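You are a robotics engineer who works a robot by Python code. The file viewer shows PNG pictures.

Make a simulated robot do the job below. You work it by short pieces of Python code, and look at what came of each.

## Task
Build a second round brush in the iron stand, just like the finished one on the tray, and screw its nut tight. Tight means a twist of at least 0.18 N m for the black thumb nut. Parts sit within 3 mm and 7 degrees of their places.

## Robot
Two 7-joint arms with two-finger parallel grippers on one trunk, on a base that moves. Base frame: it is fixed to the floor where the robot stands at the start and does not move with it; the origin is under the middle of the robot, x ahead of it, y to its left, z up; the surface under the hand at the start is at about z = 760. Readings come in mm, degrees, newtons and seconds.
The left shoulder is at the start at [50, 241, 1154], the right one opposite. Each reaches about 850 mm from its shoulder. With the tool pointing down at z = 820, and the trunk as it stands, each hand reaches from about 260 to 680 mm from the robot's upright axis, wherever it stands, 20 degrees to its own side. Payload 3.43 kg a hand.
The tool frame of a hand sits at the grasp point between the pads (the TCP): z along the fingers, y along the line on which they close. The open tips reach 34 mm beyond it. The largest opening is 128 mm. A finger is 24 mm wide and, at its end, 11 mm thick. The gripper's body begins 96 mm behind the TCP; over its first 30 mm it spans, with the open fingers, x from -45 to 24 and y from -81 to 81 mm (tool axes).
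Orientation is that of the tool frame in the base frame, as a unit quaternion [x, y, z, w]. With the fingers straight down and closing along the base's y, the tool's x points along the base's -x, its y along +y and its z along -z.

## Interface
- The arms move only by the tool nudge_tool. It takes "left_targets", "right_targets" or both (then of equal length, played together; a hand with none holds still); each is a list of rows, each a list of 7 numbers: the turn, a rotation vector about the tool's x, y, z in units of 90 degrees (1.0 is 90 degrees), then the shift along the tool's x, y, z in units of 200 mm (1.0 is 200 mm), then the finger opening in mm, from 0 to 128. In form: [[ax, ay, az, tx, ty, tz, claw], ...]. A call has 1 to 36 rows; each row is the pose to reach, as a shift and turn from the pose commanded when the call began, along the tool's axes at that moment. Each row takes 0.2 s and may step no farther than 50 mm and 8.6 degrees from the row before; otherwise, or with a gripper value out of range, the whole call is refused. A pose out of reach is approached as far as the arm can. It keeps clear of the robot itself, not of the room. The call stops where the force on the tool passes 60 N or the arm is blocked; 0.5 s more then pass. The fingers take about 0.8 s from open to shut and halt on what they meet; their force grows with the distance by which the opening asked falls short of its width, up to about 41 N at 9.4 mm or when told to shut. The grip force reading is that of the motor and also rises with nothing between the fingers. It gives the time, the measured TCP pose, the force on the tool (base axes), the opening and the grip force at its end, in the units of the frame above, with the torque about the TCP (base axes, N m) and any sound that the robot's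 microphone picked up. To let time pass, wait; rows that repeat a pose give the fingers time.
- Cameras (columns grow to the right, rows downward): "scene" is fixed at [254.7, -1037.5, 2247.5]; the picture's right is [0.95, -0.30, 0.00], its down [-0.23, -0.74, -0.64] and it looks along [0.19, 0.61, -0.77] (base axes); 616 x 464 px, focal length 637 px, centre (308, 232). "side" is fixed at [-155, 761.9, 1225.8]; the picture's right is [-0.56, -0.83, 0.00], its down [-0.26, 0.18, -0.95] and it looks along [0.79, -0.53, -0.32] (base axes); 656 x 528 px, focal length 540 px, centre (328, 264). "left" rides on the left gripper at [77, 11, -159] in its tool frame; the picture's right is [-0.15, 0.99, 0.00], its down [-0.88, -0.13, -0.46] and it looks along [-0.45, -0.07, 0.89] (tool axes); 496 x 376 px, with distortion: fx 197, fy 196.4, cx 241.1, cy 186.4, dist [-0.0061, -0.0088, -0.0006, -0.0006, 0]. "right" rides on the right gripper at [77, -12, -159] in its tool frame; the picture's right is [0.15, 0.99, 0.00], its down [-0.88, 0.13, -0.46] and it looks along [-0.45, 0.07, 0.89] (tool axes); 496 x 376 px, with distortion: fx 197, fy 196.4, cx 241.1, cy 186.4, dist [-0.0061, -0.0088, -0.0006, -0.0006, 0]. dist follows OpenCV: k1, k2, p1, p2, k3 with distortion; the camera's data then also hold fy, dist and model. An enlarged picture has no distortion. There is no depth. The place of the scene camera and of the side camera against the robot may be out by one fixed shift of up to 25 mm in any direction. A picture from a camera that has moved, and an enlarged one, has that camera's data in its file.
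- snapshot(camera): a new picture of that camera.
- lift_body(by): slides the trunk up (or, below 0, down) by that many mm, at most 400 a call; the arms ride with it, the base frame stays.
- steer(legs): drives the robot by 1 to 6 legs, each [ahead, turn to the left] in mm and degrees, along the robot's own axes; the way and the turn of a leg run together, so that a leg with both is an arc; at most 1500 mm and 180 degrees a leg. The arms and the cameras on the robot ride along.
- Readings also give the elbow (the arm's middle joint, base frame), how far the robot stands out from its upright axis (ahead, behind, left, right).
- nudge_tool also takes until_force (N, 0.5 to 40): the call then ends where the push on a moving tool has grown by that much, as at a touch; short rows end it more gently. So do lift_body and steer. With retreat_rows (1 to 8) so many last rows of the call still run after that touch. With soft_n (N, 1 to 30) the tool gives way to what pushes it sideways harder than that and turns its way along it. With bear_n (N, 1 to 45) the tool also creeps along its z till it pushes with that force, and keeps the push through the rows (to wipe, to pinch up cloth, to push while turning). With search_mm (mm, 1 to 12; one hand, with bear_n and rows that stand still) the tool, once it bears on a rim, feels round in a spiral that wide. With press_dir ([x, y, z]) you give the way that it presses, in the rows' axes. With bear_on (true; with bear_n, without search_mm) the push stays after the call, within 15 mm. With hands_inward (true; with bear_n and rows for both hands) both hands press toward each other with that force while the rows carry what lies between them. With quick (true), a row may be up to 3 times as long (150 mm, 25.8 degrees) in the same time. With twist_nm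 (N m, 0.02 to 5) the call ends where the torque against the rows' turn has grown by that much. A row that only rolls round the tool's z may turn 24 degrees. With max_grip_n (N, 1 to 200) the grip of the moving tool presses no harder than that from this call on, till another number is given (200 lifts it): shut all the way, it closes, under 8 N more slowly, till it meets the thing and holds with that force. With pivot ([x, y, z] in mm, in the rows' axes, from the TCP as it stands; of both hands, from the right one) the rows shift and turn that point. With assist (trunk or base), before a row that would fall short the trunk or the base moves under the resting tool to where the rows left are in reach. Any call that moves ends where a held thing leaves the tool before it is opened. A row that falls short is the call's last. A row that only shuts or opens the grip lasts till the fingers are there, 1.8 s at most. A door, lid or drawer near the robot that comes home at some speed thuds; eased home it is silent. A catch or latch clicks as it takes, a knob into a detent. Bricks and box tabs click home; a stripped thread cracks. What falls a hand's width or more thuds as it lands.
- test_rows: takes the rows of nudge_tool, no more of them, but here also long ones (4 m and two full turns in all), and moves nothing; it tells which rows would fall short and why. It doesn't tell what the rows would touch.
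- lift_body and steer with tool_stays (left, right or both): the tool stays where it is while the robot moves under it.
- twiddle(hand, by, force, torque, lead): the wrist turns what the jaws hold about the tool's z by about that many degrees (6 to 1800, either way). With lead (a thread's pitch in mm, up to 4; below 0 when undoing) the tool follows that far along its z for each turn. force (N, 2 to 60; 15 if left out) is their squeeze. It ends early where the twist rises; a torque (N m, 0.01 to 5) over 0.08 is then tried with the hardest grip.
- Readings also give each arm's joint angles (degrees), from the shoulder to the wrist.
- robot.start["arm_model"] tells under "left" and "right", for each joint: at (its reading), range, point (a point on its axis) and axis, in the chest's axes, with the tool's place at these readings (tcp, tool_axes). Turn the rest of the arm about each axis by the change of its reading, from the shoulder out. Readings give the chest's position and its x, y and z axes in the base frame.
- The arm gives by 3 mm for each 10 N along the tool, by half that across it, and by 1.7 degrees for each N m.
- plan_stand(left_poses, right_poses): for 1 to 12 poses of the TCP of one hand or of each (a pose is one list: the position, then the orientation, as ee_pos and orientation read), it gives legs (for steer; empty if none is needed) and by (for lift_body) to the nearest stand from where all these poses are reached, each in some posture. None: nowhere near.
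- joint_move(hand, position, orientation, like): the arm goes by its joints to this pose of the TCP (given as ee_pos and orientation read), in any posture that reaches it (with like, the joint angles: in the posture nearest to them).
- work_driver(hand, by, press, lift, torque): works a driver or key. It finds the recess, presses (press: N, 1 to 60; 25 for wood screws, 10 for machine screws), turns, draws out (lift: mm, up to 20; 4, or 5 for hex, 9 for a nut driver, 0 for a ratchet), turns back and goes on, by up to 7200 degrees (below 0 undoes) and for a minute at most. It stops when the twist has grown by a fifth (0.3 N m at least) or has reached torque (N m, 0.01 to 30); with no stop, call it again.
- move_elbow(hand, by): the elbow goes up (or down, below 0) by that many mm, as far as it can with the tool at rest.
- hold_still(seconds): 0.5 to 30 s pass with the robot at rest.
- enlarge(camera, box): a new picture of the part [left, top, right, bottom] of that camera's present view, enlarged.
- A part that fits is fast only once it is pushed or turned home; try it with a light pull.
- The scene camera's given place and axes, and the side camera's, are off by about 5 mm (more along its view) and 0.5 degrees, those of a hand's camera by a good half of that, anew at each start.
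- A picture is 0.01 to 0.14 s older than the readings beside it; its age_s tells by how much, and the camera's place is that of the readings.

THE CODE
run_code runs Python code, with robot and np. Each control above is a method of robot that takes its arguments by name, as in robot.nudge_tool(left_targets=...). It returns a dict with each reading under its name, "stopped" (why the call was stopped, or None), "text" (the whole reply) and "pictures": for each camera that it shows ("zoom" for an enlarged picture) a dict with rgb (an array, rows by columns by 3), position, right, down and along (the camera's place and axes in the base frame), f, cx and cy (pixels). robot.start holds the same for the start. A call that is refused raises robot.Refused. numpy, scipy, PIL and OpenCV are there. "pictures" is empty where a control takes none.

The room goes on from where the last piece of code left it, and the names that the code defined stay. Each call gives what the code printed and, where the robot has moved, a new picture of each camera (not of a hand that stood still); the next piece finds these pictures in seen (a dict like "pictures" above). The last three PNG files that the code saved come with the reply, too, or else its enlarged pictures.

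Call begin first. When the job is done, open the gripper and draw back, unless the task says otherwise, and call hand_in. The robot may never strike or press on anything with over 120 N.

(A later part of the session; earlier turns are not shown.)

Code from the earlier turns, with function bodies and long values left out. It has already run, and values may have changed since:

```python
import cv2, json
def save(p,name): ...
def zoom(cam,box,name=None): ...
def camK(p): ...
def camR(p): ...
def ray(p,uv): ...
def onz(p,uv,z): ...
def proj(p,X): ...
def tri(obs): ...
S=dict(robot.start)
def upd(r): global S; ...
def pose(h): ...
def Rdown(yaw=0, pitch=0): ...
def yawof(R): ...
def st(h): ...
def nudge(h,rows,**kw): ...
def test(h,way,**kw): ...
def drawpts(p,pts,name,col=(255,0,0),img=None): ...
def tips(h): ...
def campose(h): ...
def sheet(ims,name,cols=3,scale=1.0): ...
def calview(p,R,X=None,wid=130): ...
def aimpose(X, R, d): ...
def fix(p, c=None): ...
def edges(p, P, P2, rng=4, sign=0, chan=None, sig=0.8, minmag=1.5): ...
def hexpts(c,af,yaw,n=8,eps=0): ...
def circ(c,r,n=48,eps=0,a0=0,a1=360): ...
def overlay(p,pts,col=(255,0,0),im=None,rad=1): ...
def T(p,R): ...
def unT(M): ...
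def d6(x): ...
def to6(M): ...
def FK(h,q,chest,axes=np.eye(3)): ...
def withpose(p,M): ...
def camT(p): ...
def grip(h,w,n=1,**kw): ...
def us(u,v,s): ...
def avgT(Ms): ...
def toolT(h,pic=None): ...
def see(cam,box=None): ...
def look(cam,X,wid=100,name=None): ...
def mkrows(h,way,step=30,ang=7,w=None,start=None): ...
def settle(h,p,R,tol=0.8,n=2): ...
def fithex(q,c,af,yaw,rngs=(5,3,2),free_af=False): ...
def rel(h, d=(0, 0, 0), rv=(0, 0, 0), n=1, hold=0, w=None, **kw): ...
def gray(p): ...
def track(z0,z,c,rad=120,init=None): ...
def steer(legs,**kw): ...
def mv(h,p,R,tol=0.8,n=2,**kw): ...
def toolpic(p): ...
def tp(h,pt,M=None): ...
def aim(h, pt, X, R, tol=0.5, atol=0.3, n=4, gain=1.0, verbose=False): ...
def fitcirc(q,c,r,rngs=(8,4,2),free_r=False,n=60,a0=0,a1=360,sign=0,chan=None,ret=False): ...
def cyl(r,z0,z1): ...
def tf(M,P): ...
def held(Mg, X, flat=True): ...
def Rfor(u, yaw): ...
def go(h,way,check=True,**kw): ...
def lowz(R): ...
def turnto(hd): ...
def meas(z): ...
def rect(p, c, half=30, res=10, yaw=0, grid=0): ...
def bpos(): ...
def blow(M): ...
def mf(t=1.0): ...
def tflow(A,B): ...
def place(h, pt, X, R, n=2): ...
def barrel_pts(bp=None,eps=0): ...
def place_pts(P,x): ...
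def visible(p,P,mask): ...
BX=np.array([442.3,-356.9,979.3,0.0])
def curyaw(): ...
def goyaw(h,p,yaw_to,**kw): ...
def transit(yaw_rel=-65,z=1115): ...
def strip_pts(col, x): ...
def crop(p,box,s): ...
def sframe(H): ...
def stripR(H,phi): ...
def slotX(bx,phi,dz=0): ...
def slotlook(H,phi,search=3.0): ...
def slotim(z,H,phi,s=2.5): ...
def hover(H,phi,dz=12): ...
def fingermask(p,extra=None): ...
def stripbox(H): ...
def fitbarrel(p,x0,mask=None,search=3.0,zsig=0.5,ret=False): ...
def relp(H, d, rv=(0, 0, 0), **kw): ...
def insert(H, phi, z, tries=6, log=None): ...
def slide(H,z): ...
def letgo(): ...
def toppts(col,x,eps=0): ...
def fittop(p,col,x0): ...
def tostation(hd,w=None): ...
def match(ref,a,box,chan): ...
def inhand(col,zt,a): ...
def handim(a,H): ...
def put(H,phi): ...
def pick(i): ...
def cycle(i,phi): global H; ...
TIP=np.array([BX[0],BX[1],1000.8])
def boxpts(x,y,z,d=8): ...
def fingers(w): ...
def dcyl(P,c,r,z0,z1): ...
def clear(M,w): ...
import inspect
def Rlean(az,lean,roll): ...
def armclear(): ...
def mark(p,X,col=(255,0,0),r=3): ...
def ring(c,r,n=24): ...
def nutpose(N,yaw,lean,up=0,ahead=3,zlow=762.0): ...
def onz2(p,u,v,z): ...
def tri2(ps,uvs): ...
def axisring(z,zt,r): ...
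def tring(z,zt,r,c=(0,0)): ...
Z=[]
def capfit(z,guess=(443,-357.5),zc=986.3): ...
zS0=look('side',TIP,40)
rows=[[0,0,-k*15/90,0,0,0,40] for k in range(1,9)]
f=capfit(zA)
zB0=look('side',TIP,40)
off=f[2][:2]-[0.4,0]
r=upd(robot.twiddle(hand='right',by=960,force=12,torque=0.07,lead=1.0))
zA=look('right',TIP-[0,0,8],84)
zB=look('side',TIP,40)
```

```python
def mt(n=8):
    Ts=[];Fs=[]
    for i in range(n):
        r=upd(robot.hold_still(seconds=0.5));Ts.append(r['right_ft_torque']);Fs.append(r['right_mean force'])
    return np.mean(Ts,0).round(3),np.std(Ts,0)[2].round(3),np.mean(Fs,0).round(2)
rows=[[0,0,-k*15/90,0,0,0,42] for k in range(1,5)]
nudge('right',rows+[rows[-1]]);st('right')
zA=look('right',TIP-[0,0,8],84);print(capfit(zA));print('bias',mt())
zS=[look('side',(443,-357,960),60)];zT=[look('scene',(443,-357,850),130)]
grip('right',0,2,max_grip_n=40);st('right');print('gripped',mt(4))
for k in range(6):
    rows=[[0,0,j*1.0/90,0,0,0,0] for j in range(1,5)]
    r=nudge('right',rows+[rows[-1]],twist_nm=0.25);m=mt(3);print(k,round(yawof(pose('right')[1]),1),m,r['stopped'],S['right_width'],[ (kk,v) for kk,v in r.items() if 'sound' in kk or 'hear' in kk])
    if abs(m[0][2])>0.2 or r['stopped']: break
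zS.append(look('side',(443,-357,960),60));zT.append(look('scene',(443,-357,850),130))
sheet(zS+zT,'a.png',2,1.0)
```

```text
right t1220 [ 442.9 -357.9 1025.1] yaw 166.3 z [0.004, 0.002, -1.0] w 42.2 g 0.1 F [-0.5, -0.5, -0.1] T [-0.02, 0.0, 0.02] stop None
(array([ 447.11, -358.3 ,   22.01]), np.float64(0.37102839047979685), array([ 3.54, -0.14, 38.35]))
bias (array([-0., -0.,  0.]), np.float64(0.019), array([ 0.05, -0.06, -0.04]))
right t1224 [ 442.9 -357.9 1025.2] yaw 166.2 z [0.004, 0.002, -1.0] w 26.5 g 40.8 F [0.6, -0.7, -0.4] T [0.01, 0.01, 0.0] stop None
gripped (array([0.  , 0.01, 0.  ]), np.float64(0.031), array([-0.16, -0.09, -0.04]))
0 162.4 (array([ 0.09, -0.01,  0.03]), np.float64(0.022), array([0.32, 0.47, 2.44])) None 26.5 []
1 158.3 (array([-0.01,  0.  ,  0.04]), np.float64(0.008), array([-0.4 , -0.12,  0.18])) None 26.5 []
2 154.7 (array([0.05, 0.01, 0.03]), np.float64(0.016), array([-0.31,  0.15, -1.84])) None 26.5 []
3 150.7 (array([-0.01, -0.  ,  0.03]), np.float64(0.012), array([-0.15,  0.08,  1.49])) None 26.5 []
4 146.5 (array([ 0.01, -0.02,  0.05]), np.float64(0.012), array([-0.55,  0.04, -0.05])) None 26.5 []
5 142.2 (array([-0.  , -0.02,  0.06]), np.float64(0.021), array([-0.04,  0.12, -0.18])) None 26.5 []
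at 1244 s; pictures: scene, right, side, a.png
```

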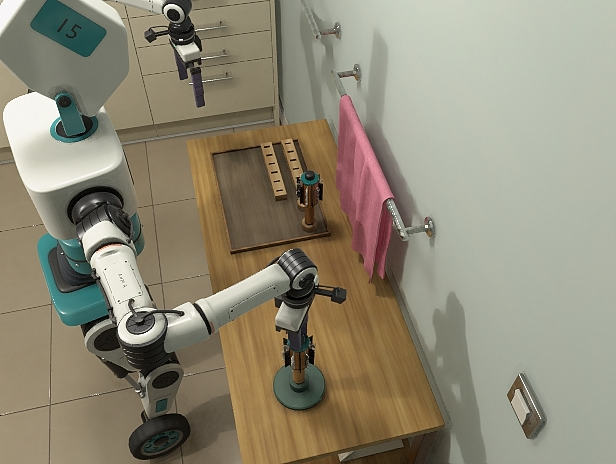

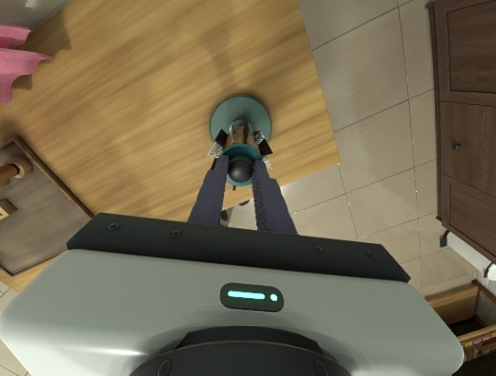

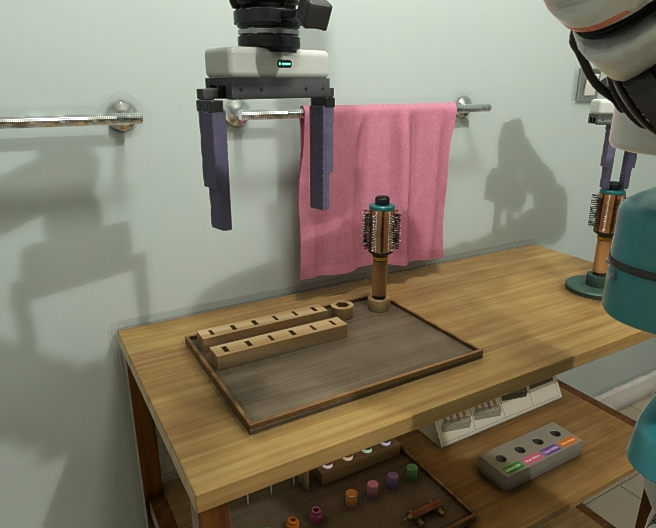

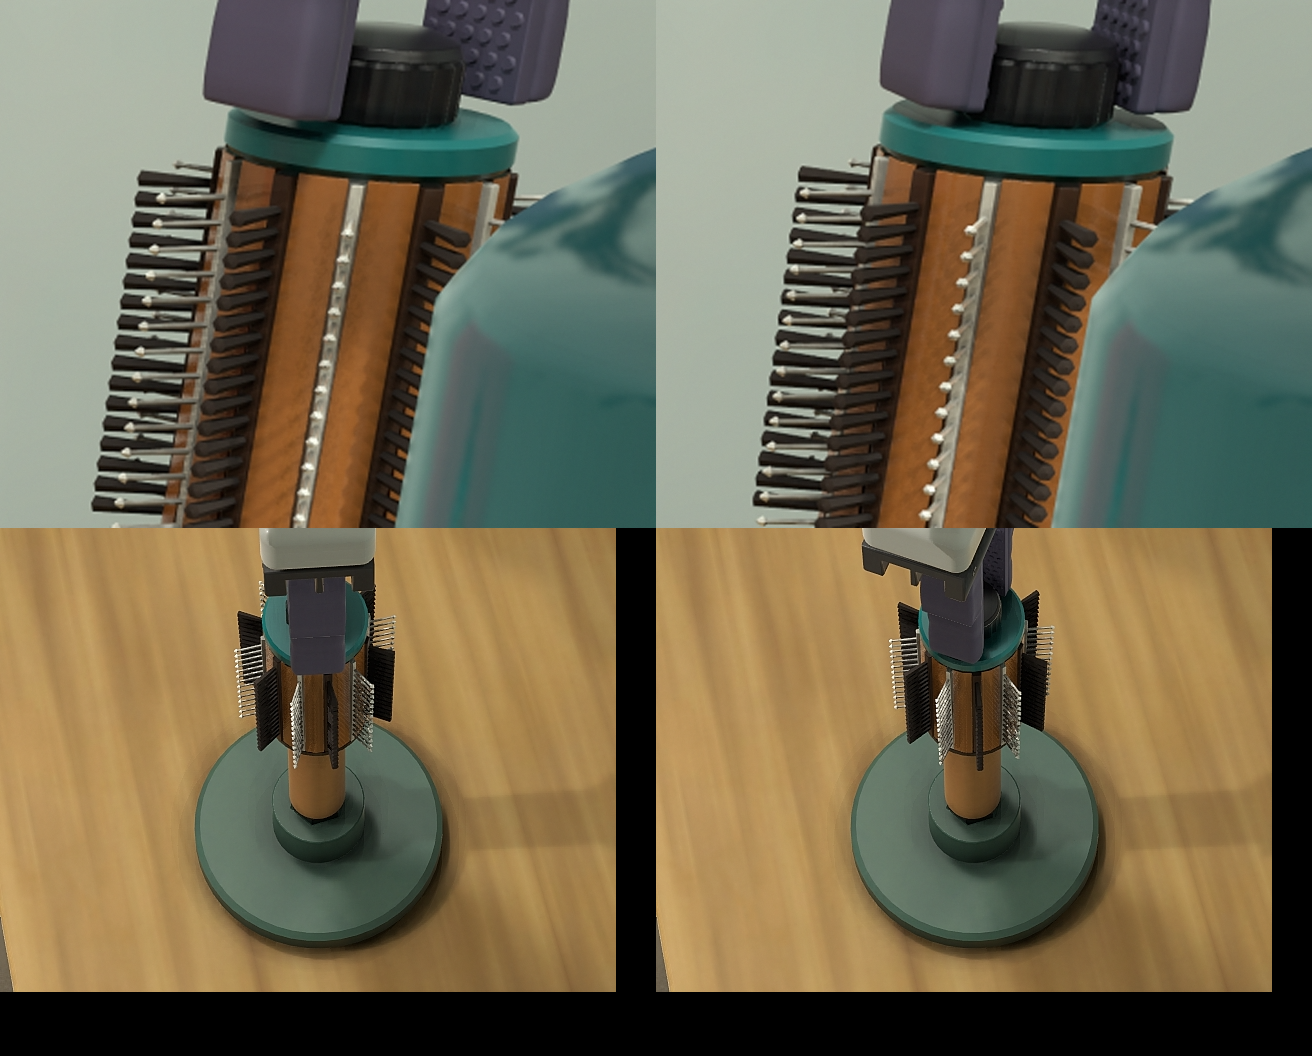

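```python
for k in range(14):
    rows=[[0,0,j*1.25/90,0,0,0,0] for j in range(1,5)]
    r=nudge('right',rows+[rows[-1]]);m=mt(3);print(k,round(yawof(pose('right')[1]),1),m,r['stopped'],S['right_width'],r['text'].split('1.0]]')[-1].strip(),S['right_joint angles'][6])
    if abs(m[0][2])>0.21 or r['stopped']: break
zS.append(look('side',(443,-357,960),60));zT.append(look('scene',(443,-357,850),130))
sheet(zS[-2:]+zT[-2:],'a.png',2,1.0)
```

```text
0 137.3 (array([-0.01,  0.01,  0.06]), np.float64(0.008), array([-0.12, -0.59,  0.1 ])) None 26.5  60.0
1 132.4 (array([0.01, 0.  , 0.06]), np.float64(0.009), array([ 0.01, -0.27,  0.01])) None 26.5  65.0
2 127.4 (array([0.04, 0.09, 0.09]), np.float64(0.014), array([-0.61,  0.45, -0.11])) None 26.5  69.7
3 122.5 (array([0.01, 0.01, 0.08]), np.float64(0.019), array([-0.54,  0.09, -0.06])) None 26.5  74.7
4 117.6 (array([-0.06,  0.04,  0.09]), np.float64(0.008), array([-0.7 , -0.48, -2.07])) None 26.5  79.7
5 112.4 (array([0.01, 0.03, 0.07]), np.float64(0.005), array([-0.4 ,  0.39, -2.4 ])) None 26.5  84.6
6 107.4 (array([0.01, 0.  , 0.09]), np.float64(0.025), array([-0.4 ,  0.39, -0.12])) None 26.5  89.9
7 102.5 (array([-0.02, -0.03,  0.09]), np.float64(0.022), array([-0.26, -0.05,  2.4 ])) None 26.5  94.7
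8 97.5 (array([-0.  , -0.01,  0.11]), np.float64(0.0), array([-0.29,  0.02, -0.03])) None 26.5  99.7
9 92.6 (array([-0.01, -0.01,  0.13]), np.float64(0.005), array([-0.04, -0.16,  2.22])) None 26.5  104.7
10 87.4 (array([0.04, 0.  , 0.09]), np.float64(0.008), array([ 0.06,  0.12, -0.32])) None 26.5  109.9
11 82.6 (array([ 0.01, -0.03,  0.1 ]), np.float64(0.014), array([-0.42,  0.7 , -0.38])) None 26.5  114.5
12 77.7 (array([0.01, 0.01, 0.09]), np.float64(0.012), array([-0.28,  0.27, -0.34])) None 26.5  119.6
13 72.3 (array([-0.01,  0.  ,  0.13]), np.float64(0.019), array([-0.07, -0.13, -0.12])) None 26.5  125.1
at 1282 s; pictures: scene, right, side, a.png
```

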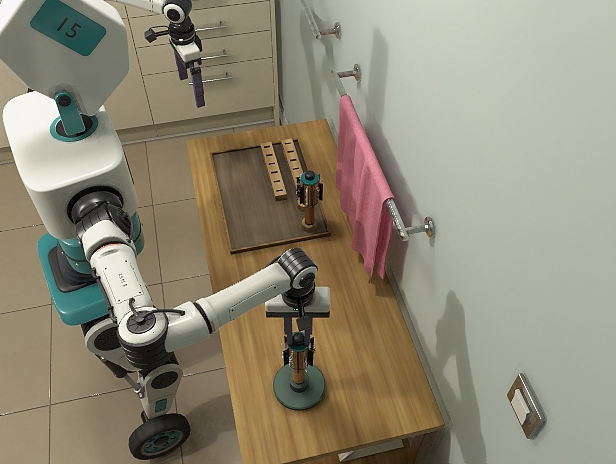

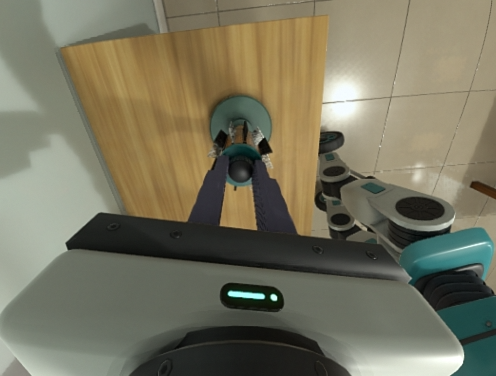

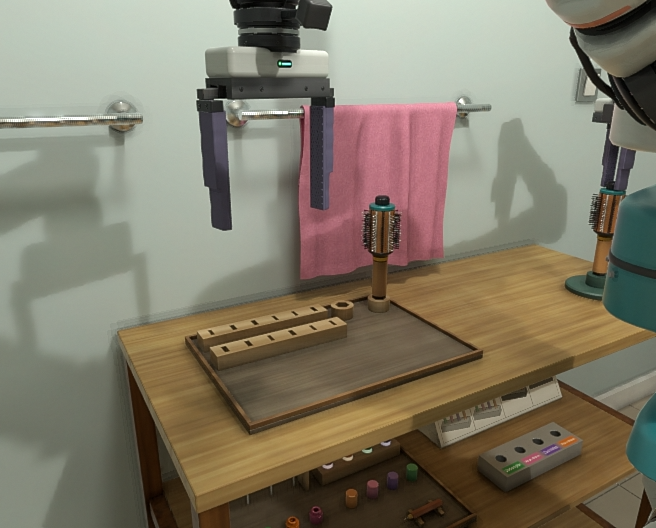

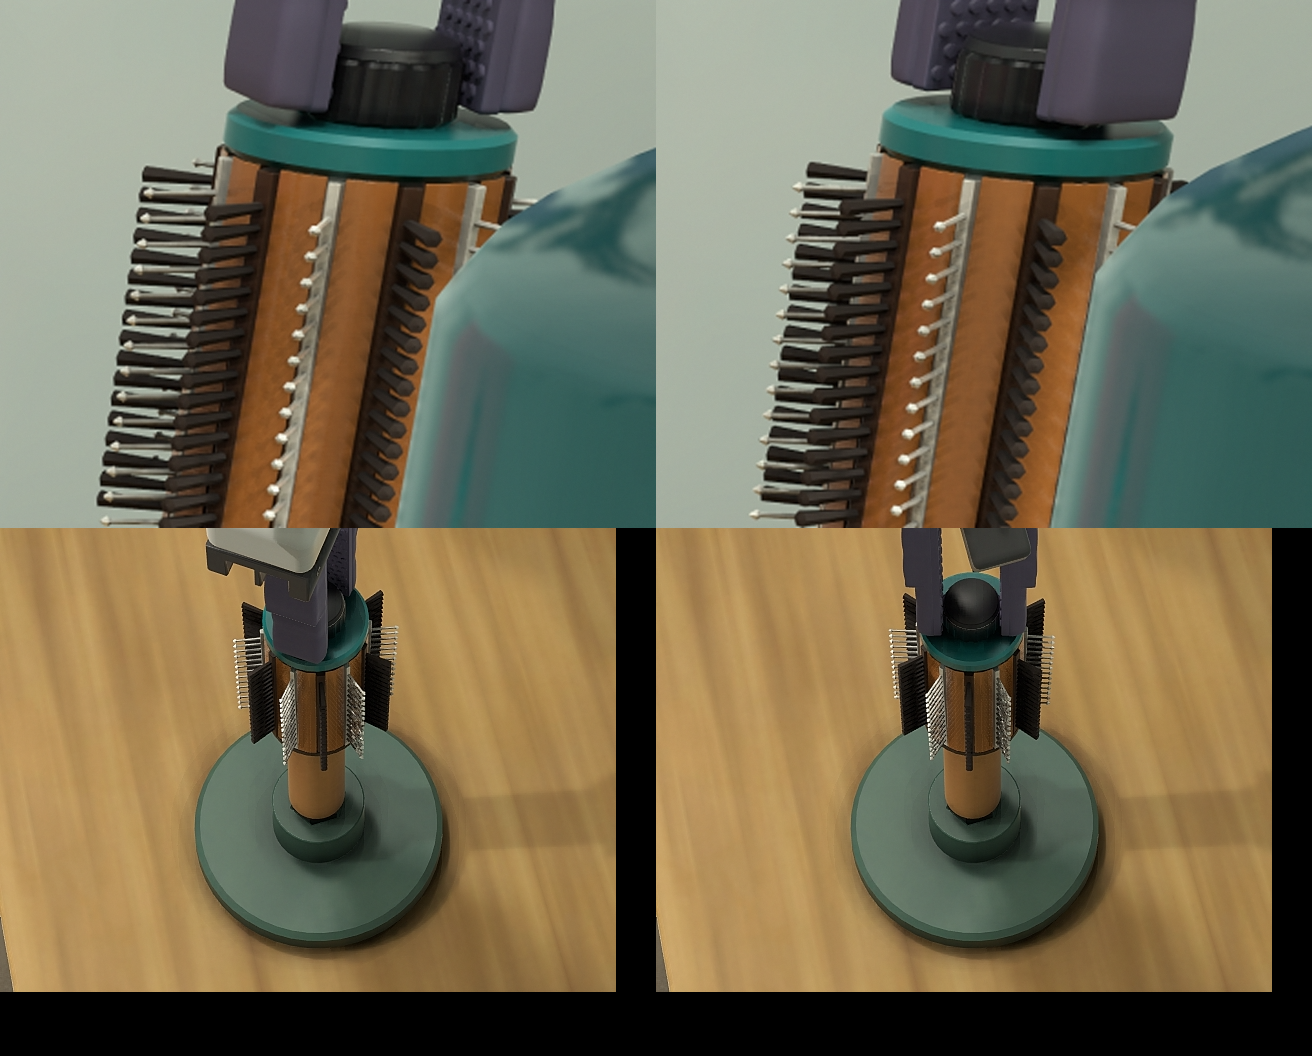

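```python
za=look('scene',(443,-357.5,803),40);zb=look('side',(443,-357.5,835),60)
def cropX(z,X,half,out=500):
    u,v=proj(z,np.array(X,float))[0];im=z['rgb'];s=half
    Mx=np.array([[out/(2*s),0,out/2-u*out/(2*s)],[0,out/(2*s),out/2-v*out/(2*s)]])
    return cv2.warpAffine(im,Mx,(out,out),flags=cv2.INTER_CUBIC)
sheet([cropX(z,(447,-357.5,803),70) for z in (zT[0],zT[1],zT[2])]+[za,zb],'a.png',3,1.0)
```

```text
at 1282 s; pictures: a.png
```

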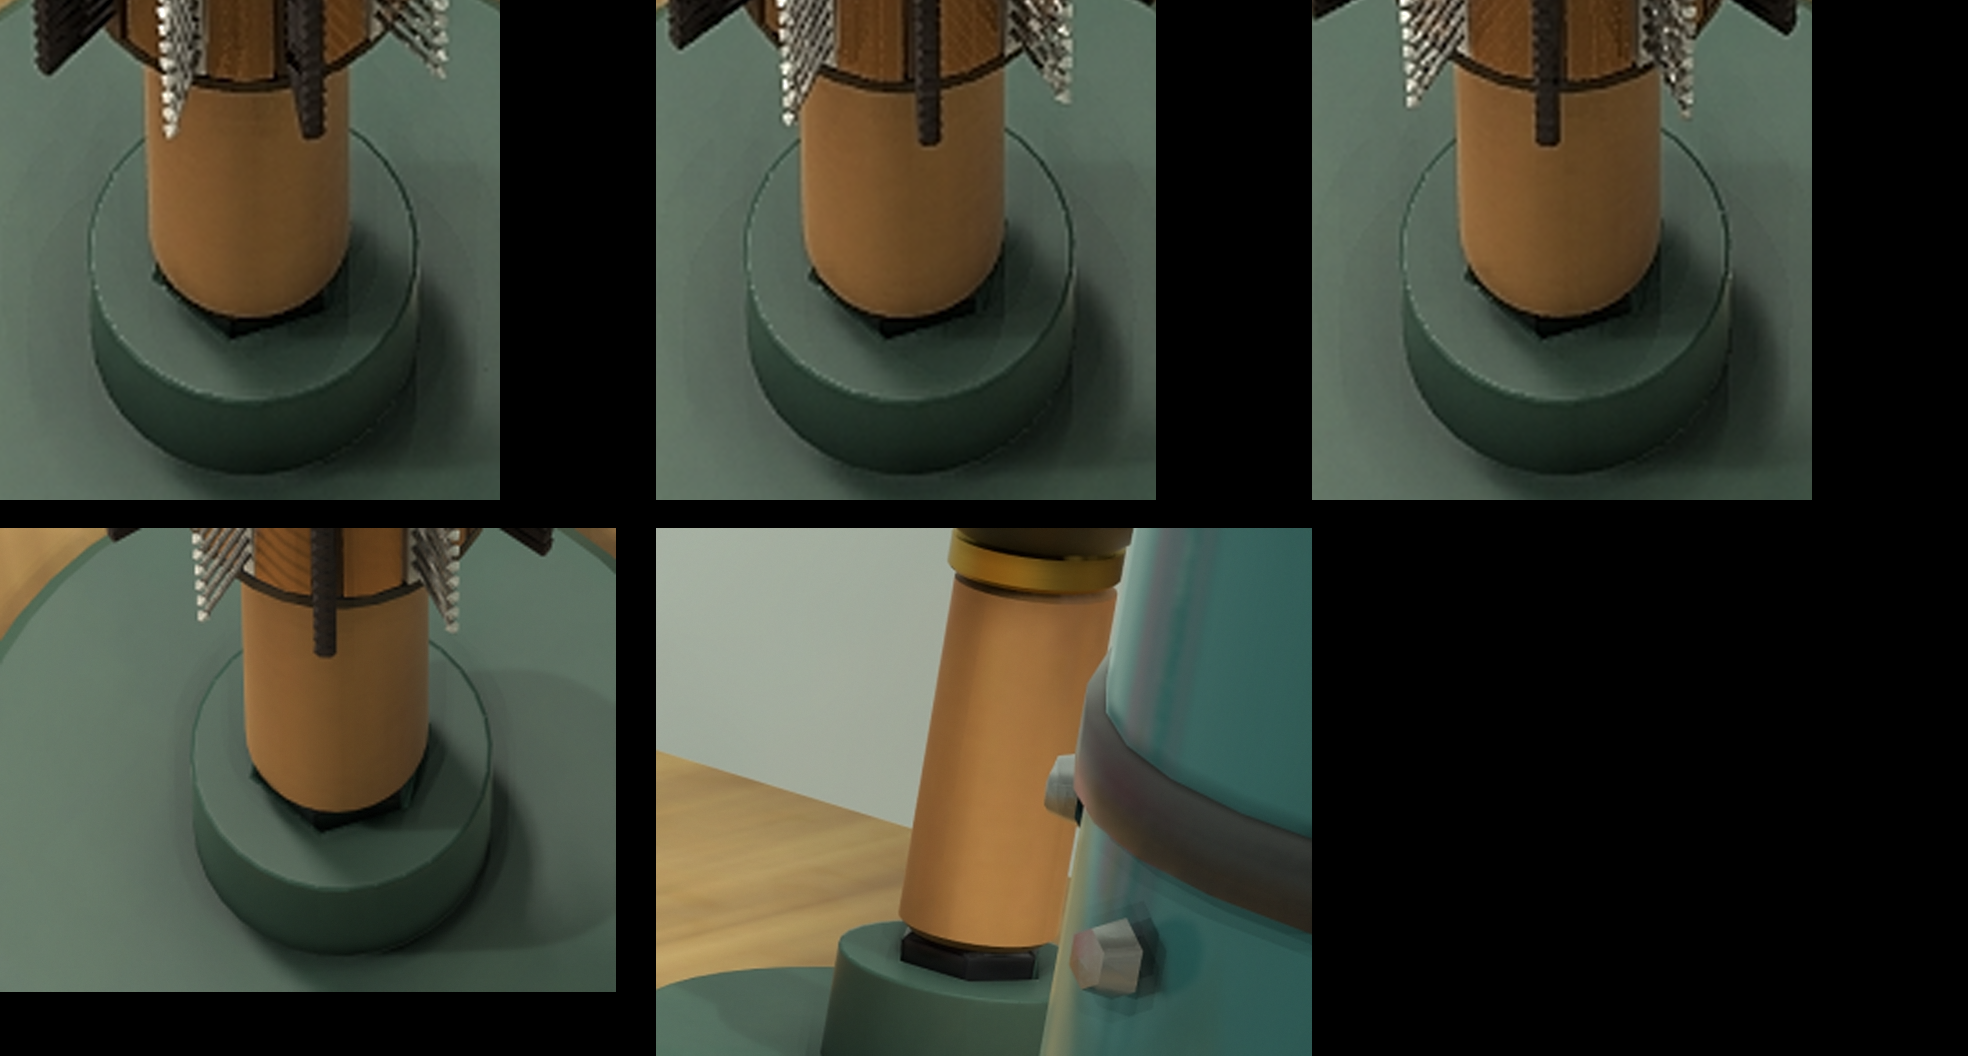

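```python
def rectify(z,c,half,out=600,zz=None):
    g=np.linspace(-half,half,out);Xg,Yg=np.meshgrid(g,g)
    P=np.c_[c[0]+Xg.ravel(),c[1]-Yg.ravel(),np.full(out*out,c[2])]
    uv=proj(z,P).astype(np.float32)
    return cv2.remap(np.ascontiguousarray(z['rgb']),uv[:,0].reshape(out,out),uv[:,1].reshape(out,out),cv2.INTER_CUBIC)
ims=[rectify(z,(442.9,-357.2,980),12) for z in Z]
ims=[np.clip((i/255.)**0.6*255,0,255).astype(np.uint8) for i in ims]
sheet(ims,'a.png',2)
zm=look('side',(621.5,118,830),90);zm2=look('scene',(621.5,118,880),80)
sheet([zm,zm2],'b.png',2,1.3)
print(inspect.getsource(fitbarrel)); print(BX)
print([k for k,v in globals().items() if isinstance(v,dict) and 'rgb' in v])
```

```text
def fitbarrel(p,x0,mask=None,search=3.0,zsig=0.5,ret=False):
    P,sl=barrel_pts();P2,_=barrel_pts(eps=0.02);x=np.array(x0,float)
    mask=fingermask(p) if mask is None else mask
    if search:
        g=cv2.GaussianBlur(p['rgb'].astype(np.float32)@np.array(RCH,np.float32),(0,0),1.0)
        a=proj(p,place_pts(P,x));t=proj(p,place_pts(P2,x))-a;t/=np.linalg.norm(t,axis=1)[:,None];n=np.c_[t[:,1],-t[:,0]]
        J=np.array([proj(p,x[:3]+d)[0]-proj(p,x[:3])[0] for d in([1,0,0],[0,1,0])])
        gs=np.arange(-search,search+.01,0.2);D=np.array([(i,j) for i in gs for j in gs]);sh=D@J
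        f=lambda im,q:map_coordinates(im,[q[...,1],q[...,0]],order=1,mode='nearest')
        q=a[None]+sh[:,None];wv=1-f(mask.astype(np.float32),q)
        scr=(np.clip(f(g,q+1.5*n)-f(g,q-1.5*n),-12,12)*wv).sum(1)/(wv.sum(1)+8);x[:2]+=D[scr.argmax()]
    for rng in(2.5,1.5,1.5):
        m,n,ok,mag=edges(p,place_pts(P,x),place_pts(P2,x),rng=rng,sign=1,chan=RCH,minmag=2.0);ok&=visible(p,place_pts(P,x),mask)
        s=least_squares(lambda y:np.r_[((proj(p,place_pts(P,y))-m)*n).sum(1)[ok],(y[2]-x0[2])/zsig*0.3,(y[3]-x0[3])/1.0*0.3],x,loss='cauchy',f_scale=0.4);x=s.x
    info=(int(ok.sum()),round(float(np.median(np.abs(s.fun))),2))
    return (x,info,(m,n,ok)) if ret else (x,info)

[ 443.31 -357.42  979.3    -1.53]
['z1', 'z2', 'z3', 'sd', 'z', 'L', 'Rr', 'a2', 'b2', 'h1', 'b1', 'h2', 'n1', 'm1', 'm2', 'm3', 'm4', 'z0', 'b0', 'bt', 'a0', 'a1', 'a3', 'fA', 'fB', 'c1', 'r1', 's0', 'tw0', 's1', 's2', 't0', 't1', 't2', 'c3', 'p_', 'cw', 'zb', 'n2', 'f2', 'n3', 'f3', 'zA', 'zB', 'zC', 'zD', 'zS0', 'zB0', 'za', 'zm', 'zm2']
at 1282 s; pictures: a.png, b.png
```

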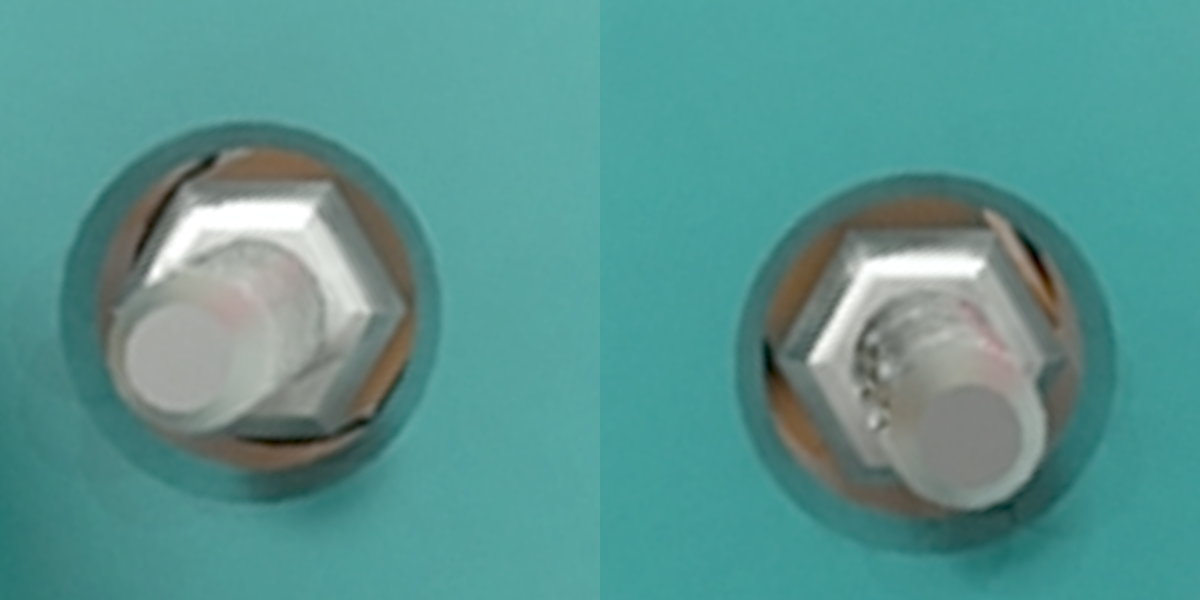

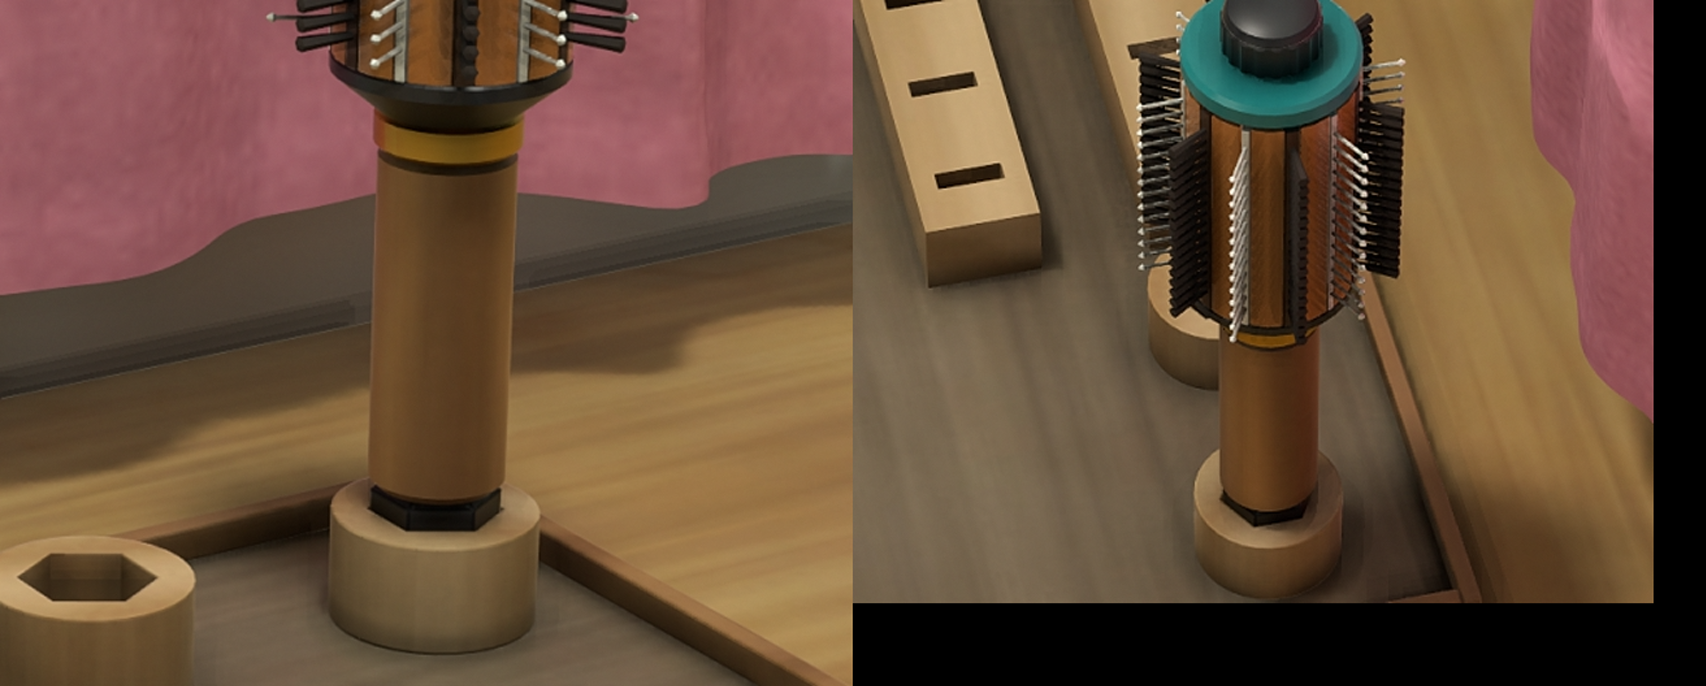

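```python
grip('right',42,2)
rows=[[0,0,-k*15/90,0,0,0,42] for k in range(1,13)]
nudge('right',rows+[rows[-1]]);st('right');print(S['right_joint angles'])
zA=look('right',TIP-[0,0,8],84);print(capfit(zA))
grip('right',0,2,max_grip_n=40);st('right');print('gripped',mt(3))
zS=[look('side',(443,-357,960),60)];zT=[look('scene',(443,-357,830),70)]
for k in range(9):
    rows=[[0,0,j*2.5/90,0,0,0,0] for j in range(1,5)]
    r=nudge('right',rows+[rows[-1]],twist_nm=0.2);m=mt(3);print(k,round(yawof(pose('right')[1]),1),m,r['stopped'],S['right_width'],r['text'].split('1.0]]')[-1].strip(),S['right_joint angles'][6])
    if k%3==2: zS.append(look('side',(443,-357,960),60));zT.append(look('scene',(443,-357,830),70))
    if abs(m[0][2])>0.24 or r['stopped']: break
sheet(zS+zT,'a.png',len(zS),0.75)
```

```text
right t1286 [ 443.3 -357.6 1024.7] yaw -107.5 z [0.007, -0.01, -1.0] w 41.5 g 0.1 F [-0.7, -0.1, -0.3] T [0.03, -0.03, 0.0] stop None
[29.5, 99.1, -29.2, 102.8, -82.7, 88.6, -54.8]
(array([ 442.94, -357.19,   24.73]), np.float64(0.19130331358968533), array([ 0.93,  0.18, 38.87]))
right t1287 [ 443.8 -357.4 1024.4] yaw -107.6 z [0.0, -0.007, -1.0] w 26.6 g 40.8 F [-0.5, 0.7, 0.4] T [0.0, -0.01, 0.01] stop None
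gripped (array([0.  , 0.  , 0.02]), np.float64(0.012), array([0.24, 0.01, 0.3 ]))
0 -117.7 (array([0.02, 0.02, 0.13]), np.float64(0.005), array([-0.  , -0.02,  0.08])) None 26.6  -44.8
1 -127.5 (array([0.03, 0.  , 0.11]), np.float64(0.014), array([ 0.26, -0.07, -0.09])) None 26.0  -34.7
2 -137.4 (array([0.  , 0.03, 0.11]), np.float64(0.016), array([ 0.04, -0.04, -0.61])) None 25.4  -25.2
3 -147.4 (array([ 0.01, -0.01,  0.1 ]), np.float64(0.026), array([-0.02, -0.15,  0.14])) None 25.4  -15.5
4 -157.6 (array([-0.01, -0.07,  0.15]), np.float64(0.021), array([ 0.43, -0.36, -0.05])) None 25.4  -5.1
5 -167.6 (array([0.01, 0.  , 0.14]), np.float64(0.012), array([-0.13, -0.14,  0.19])) None 25.4  4.9
6 -177.5 (array([-0.  , -0.01,  0.15]), np.float64(0.016), array([-0.  , -0.03, -0.01])) None 25.4  14.6
7 172.5 (array([-0.01, -0.06,  0.14]), np.float64(0.021), array([-0.09,  0.03, -0.4 ])) None 25.4  24.7
8 162.6 (array([ 0.01, -0.  ,  0.12]), np.float64(0.019), array([-0.38,  0.09, -0.24])) None 25.4  34.8
at 1318 s; pictures: scene, right, side, a.png
```

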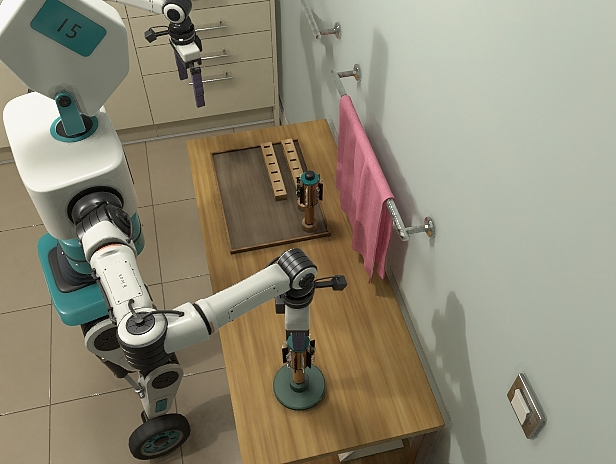

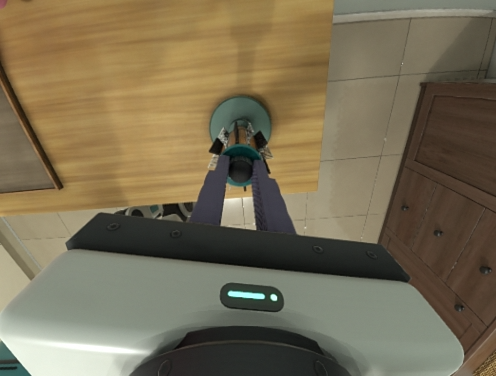

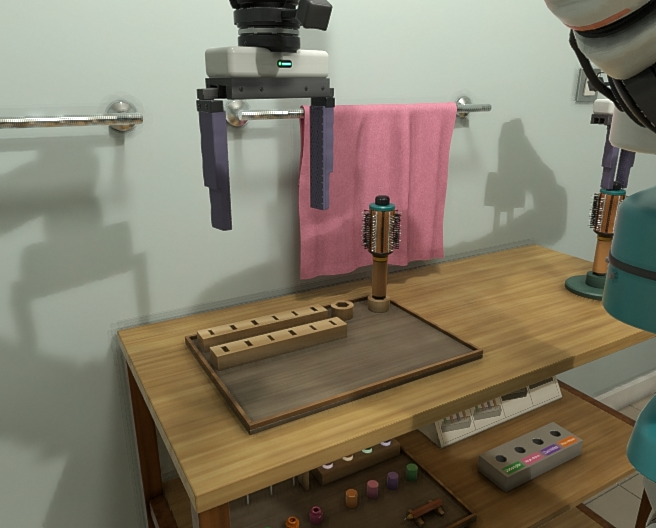

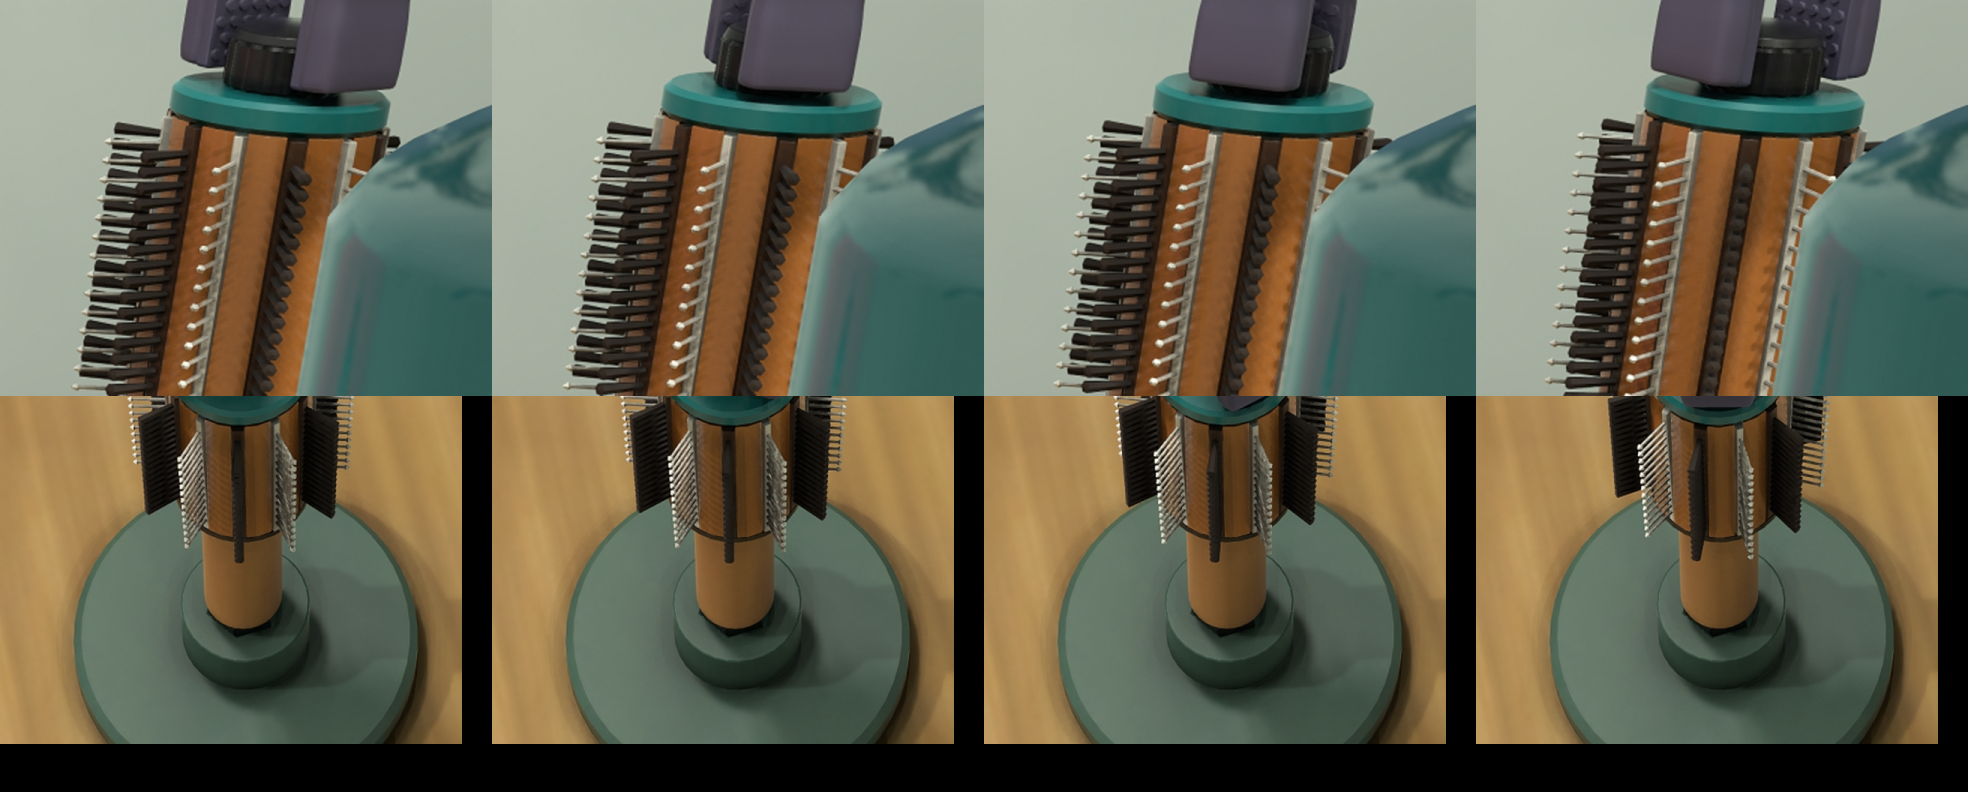

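```python
zS=[look('side',(443,-357,990),40)];zT=[look('scene',(443,-357,830),70)];zH=[look('right',TIP-[0,0,8],60)]
for k in range(12):
    rows=[[0,0,j*2.5/90,0,0,0,0] for j in range(1,5)]
    r=nudge('right',rows+[rows[-1]],twist_nm=0.15);t0_=r['right_ft_torque'][2];m=mt(4);print(k,round(yawof(pose('right')[1]),1),t0_,m,r['stopped'],S['right_width'],r['text'].split('1.0]]')[-1].strip(),S['right_joint angles'][6])
    if k%4==3: zS.append(look('side',(443,-357,990),40));zT.append(look('scene',(443,-357,830),70));zH.append(look('right',TIP-[0,0,8],60))
    if abs(m[0][2])>0.24 or r['stopped']: break
sheet(zS+zT+zH,'a.png',len(zS),0.75)
```

```text
0 161.1 -0.01 (array([-0.02,  0.01,  0.01]), np.float64(0.007), array([0.07, 0.2 , 0.02])) stopped in row 3 (right hand): the torque grew by the amount asked; the commanded pose is now the measured one 25.4 stopped in row 3 (right hand): the torque grew by the amount asked; the commanded pose is now the measured one 36.0
at 1321 s; pictures: scene, side, a.png
```

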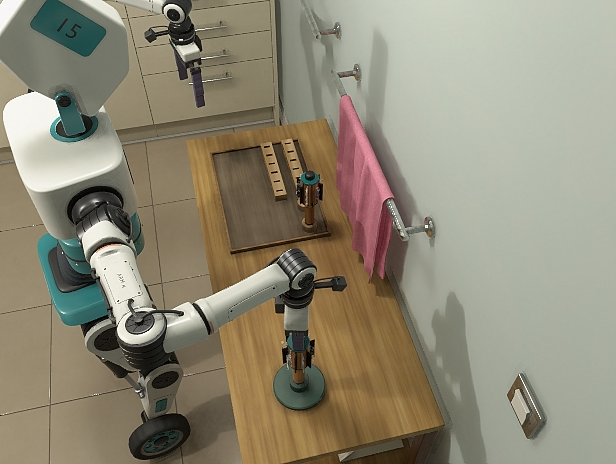

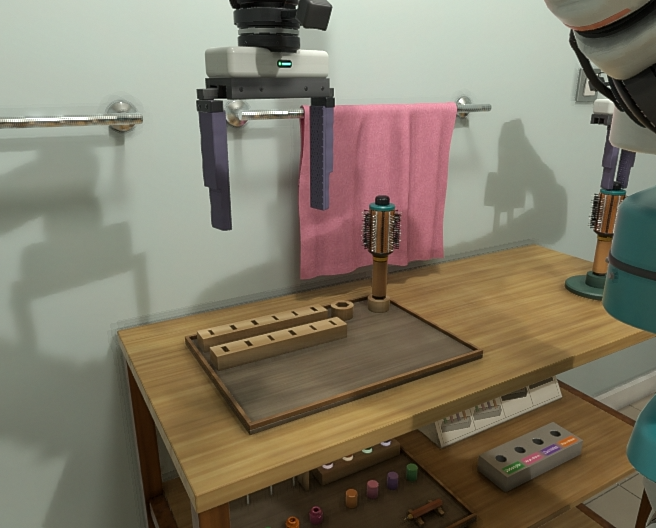

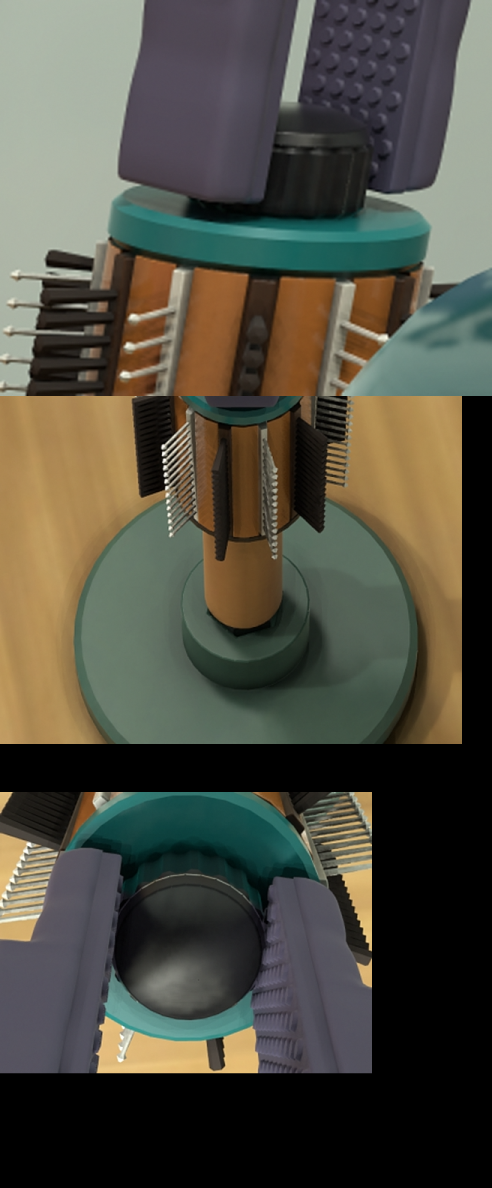

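```python
zS=[look('side',(443,-357,990),40)];zT=[look('scene',(443,-357,830),70)];zH=[look('right',TIP-[0,0,8],60)]
for k in range(12):
    rows=[[0,0,j*2.0/90,0,0,0,0] for j in range(1,6)]
    r=nudge('right',rows+[rows[-1]],twist_nm=0.26);t0_=r['right_ft_torque'][2];m=mt(4);print(k,round(yawof(pose('right')[1]),1),t0_,m,r['stopped'],S['right_width'],S['right_joint angles'][6])
    if k%4==3 or r['stopped']: zS.append(look('side',(443,-357,990),40));zT.append(look('scene',(443,-357,830),70));zH.append(look('right',TIP-[0,0,8],60))
    if abs(m[0][2])>0.26 or r['stopped']: break
print(r['text'].split('1.0]]')[-1].strip())
sheet(zS+zT+zH,'a.png',len(zS),0.75)
```

```text
0 158.6 -0.02 (array([ 0.04, -0.01, -0.02]), np.float64(0.019), array([-0.01,  0.12, -0.24])) stopped in row 3 (right hand): the torque grew by the amount asked; the commanded pose is now the measured one 25.4 38.6
stopped in row 3 (right hand): the torque grew by the amount asked; the commanded pose is now the measured one
at 1324 s; pictures: scene, side, a.png
```

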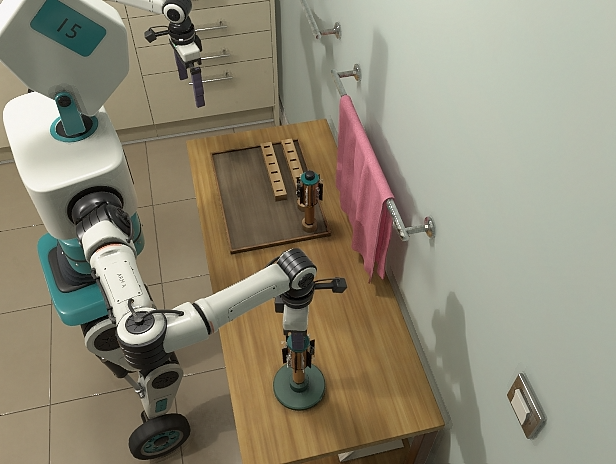

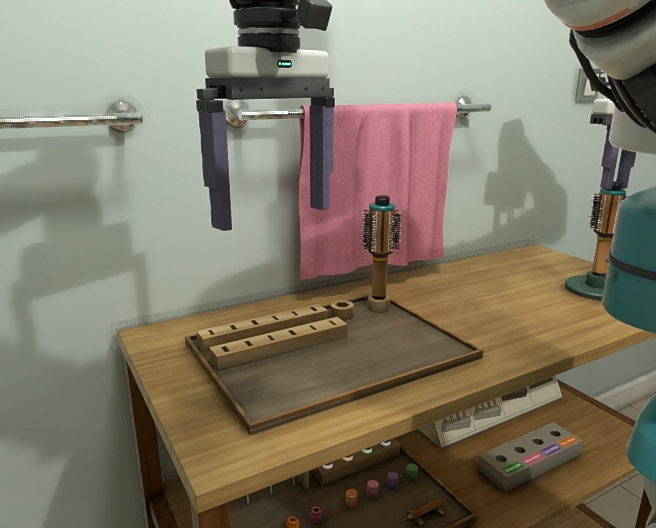

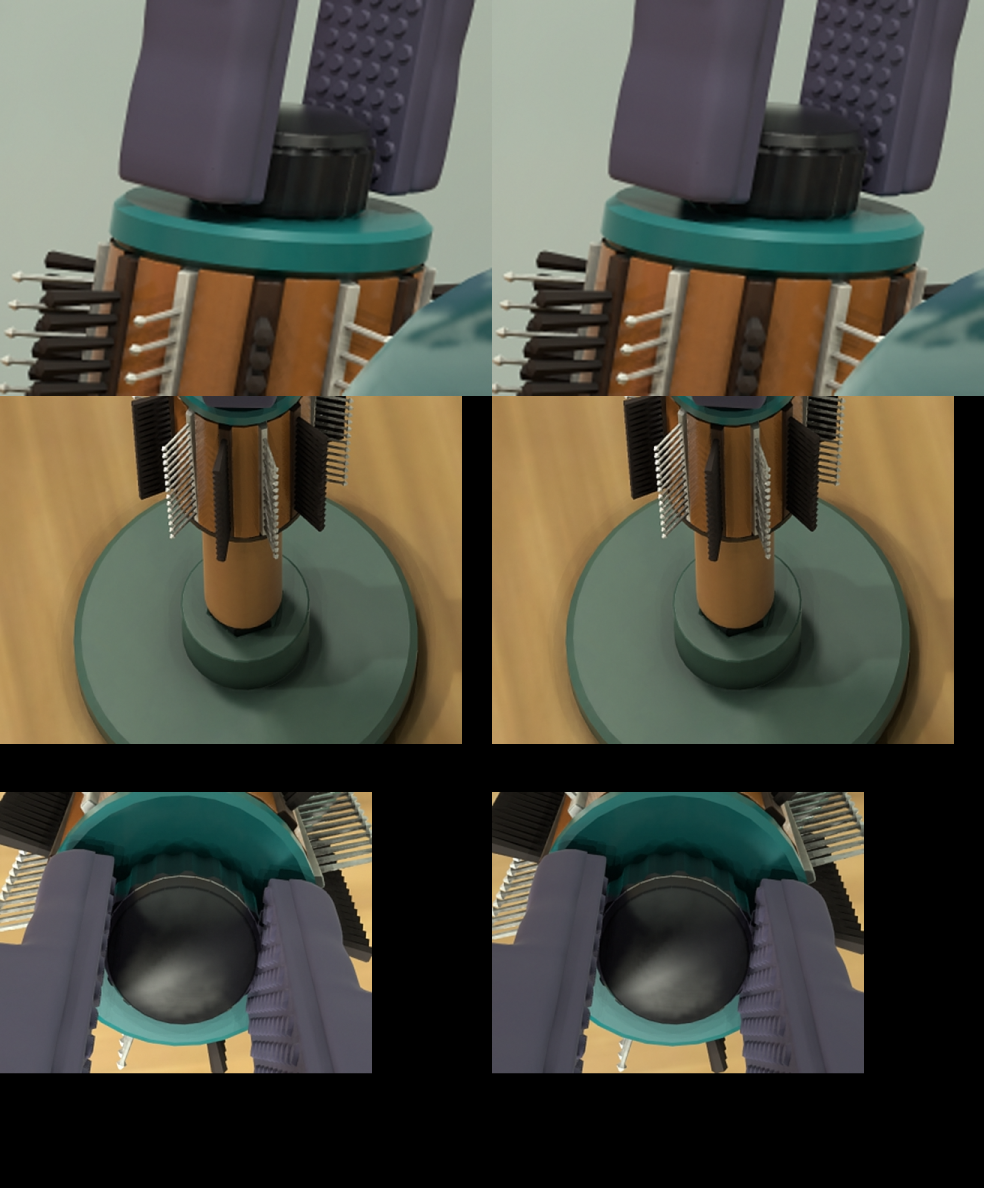

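```python
def slow(tw,rate=0.15,n=36,**kw):
    y0=yawof(pose('right')[1])
    rows=[[0,0,j*rate/90,0,0,0,0] for j in range(1,n+1)]
    r=nudge('right',rows,**({'twist_nm':tw} if tw else {}),**kw)
    print('tw',tw,'rate',rate,'turned',round(y0-yawof(pose('right')[1]),2),'T',r['right_ft_torque'],r['stopped'],S['right_width'],r['text'].split('1.0]]')[-1].strip()[:0])
    return r
r=slow(0.2)
if r['stopped']: r=slow(0.25)
if not r['stopped']:
    print([upd(robot.hold_still(seconds=0.5))['right_ft_torque'][2] for i in range(12)])
```

```text
tw 0.2 rate 0.15 turned 4.81 T [-0.02, 0.01, 0.12] None 25.4 
[0.05, 0.07, 0.06, 0.11, 0.09, 0.09, 0.08, 0.07, 0.07, 0.06, 0.07, 0.08]
at 1342 s; pictures: scene, right, side
```

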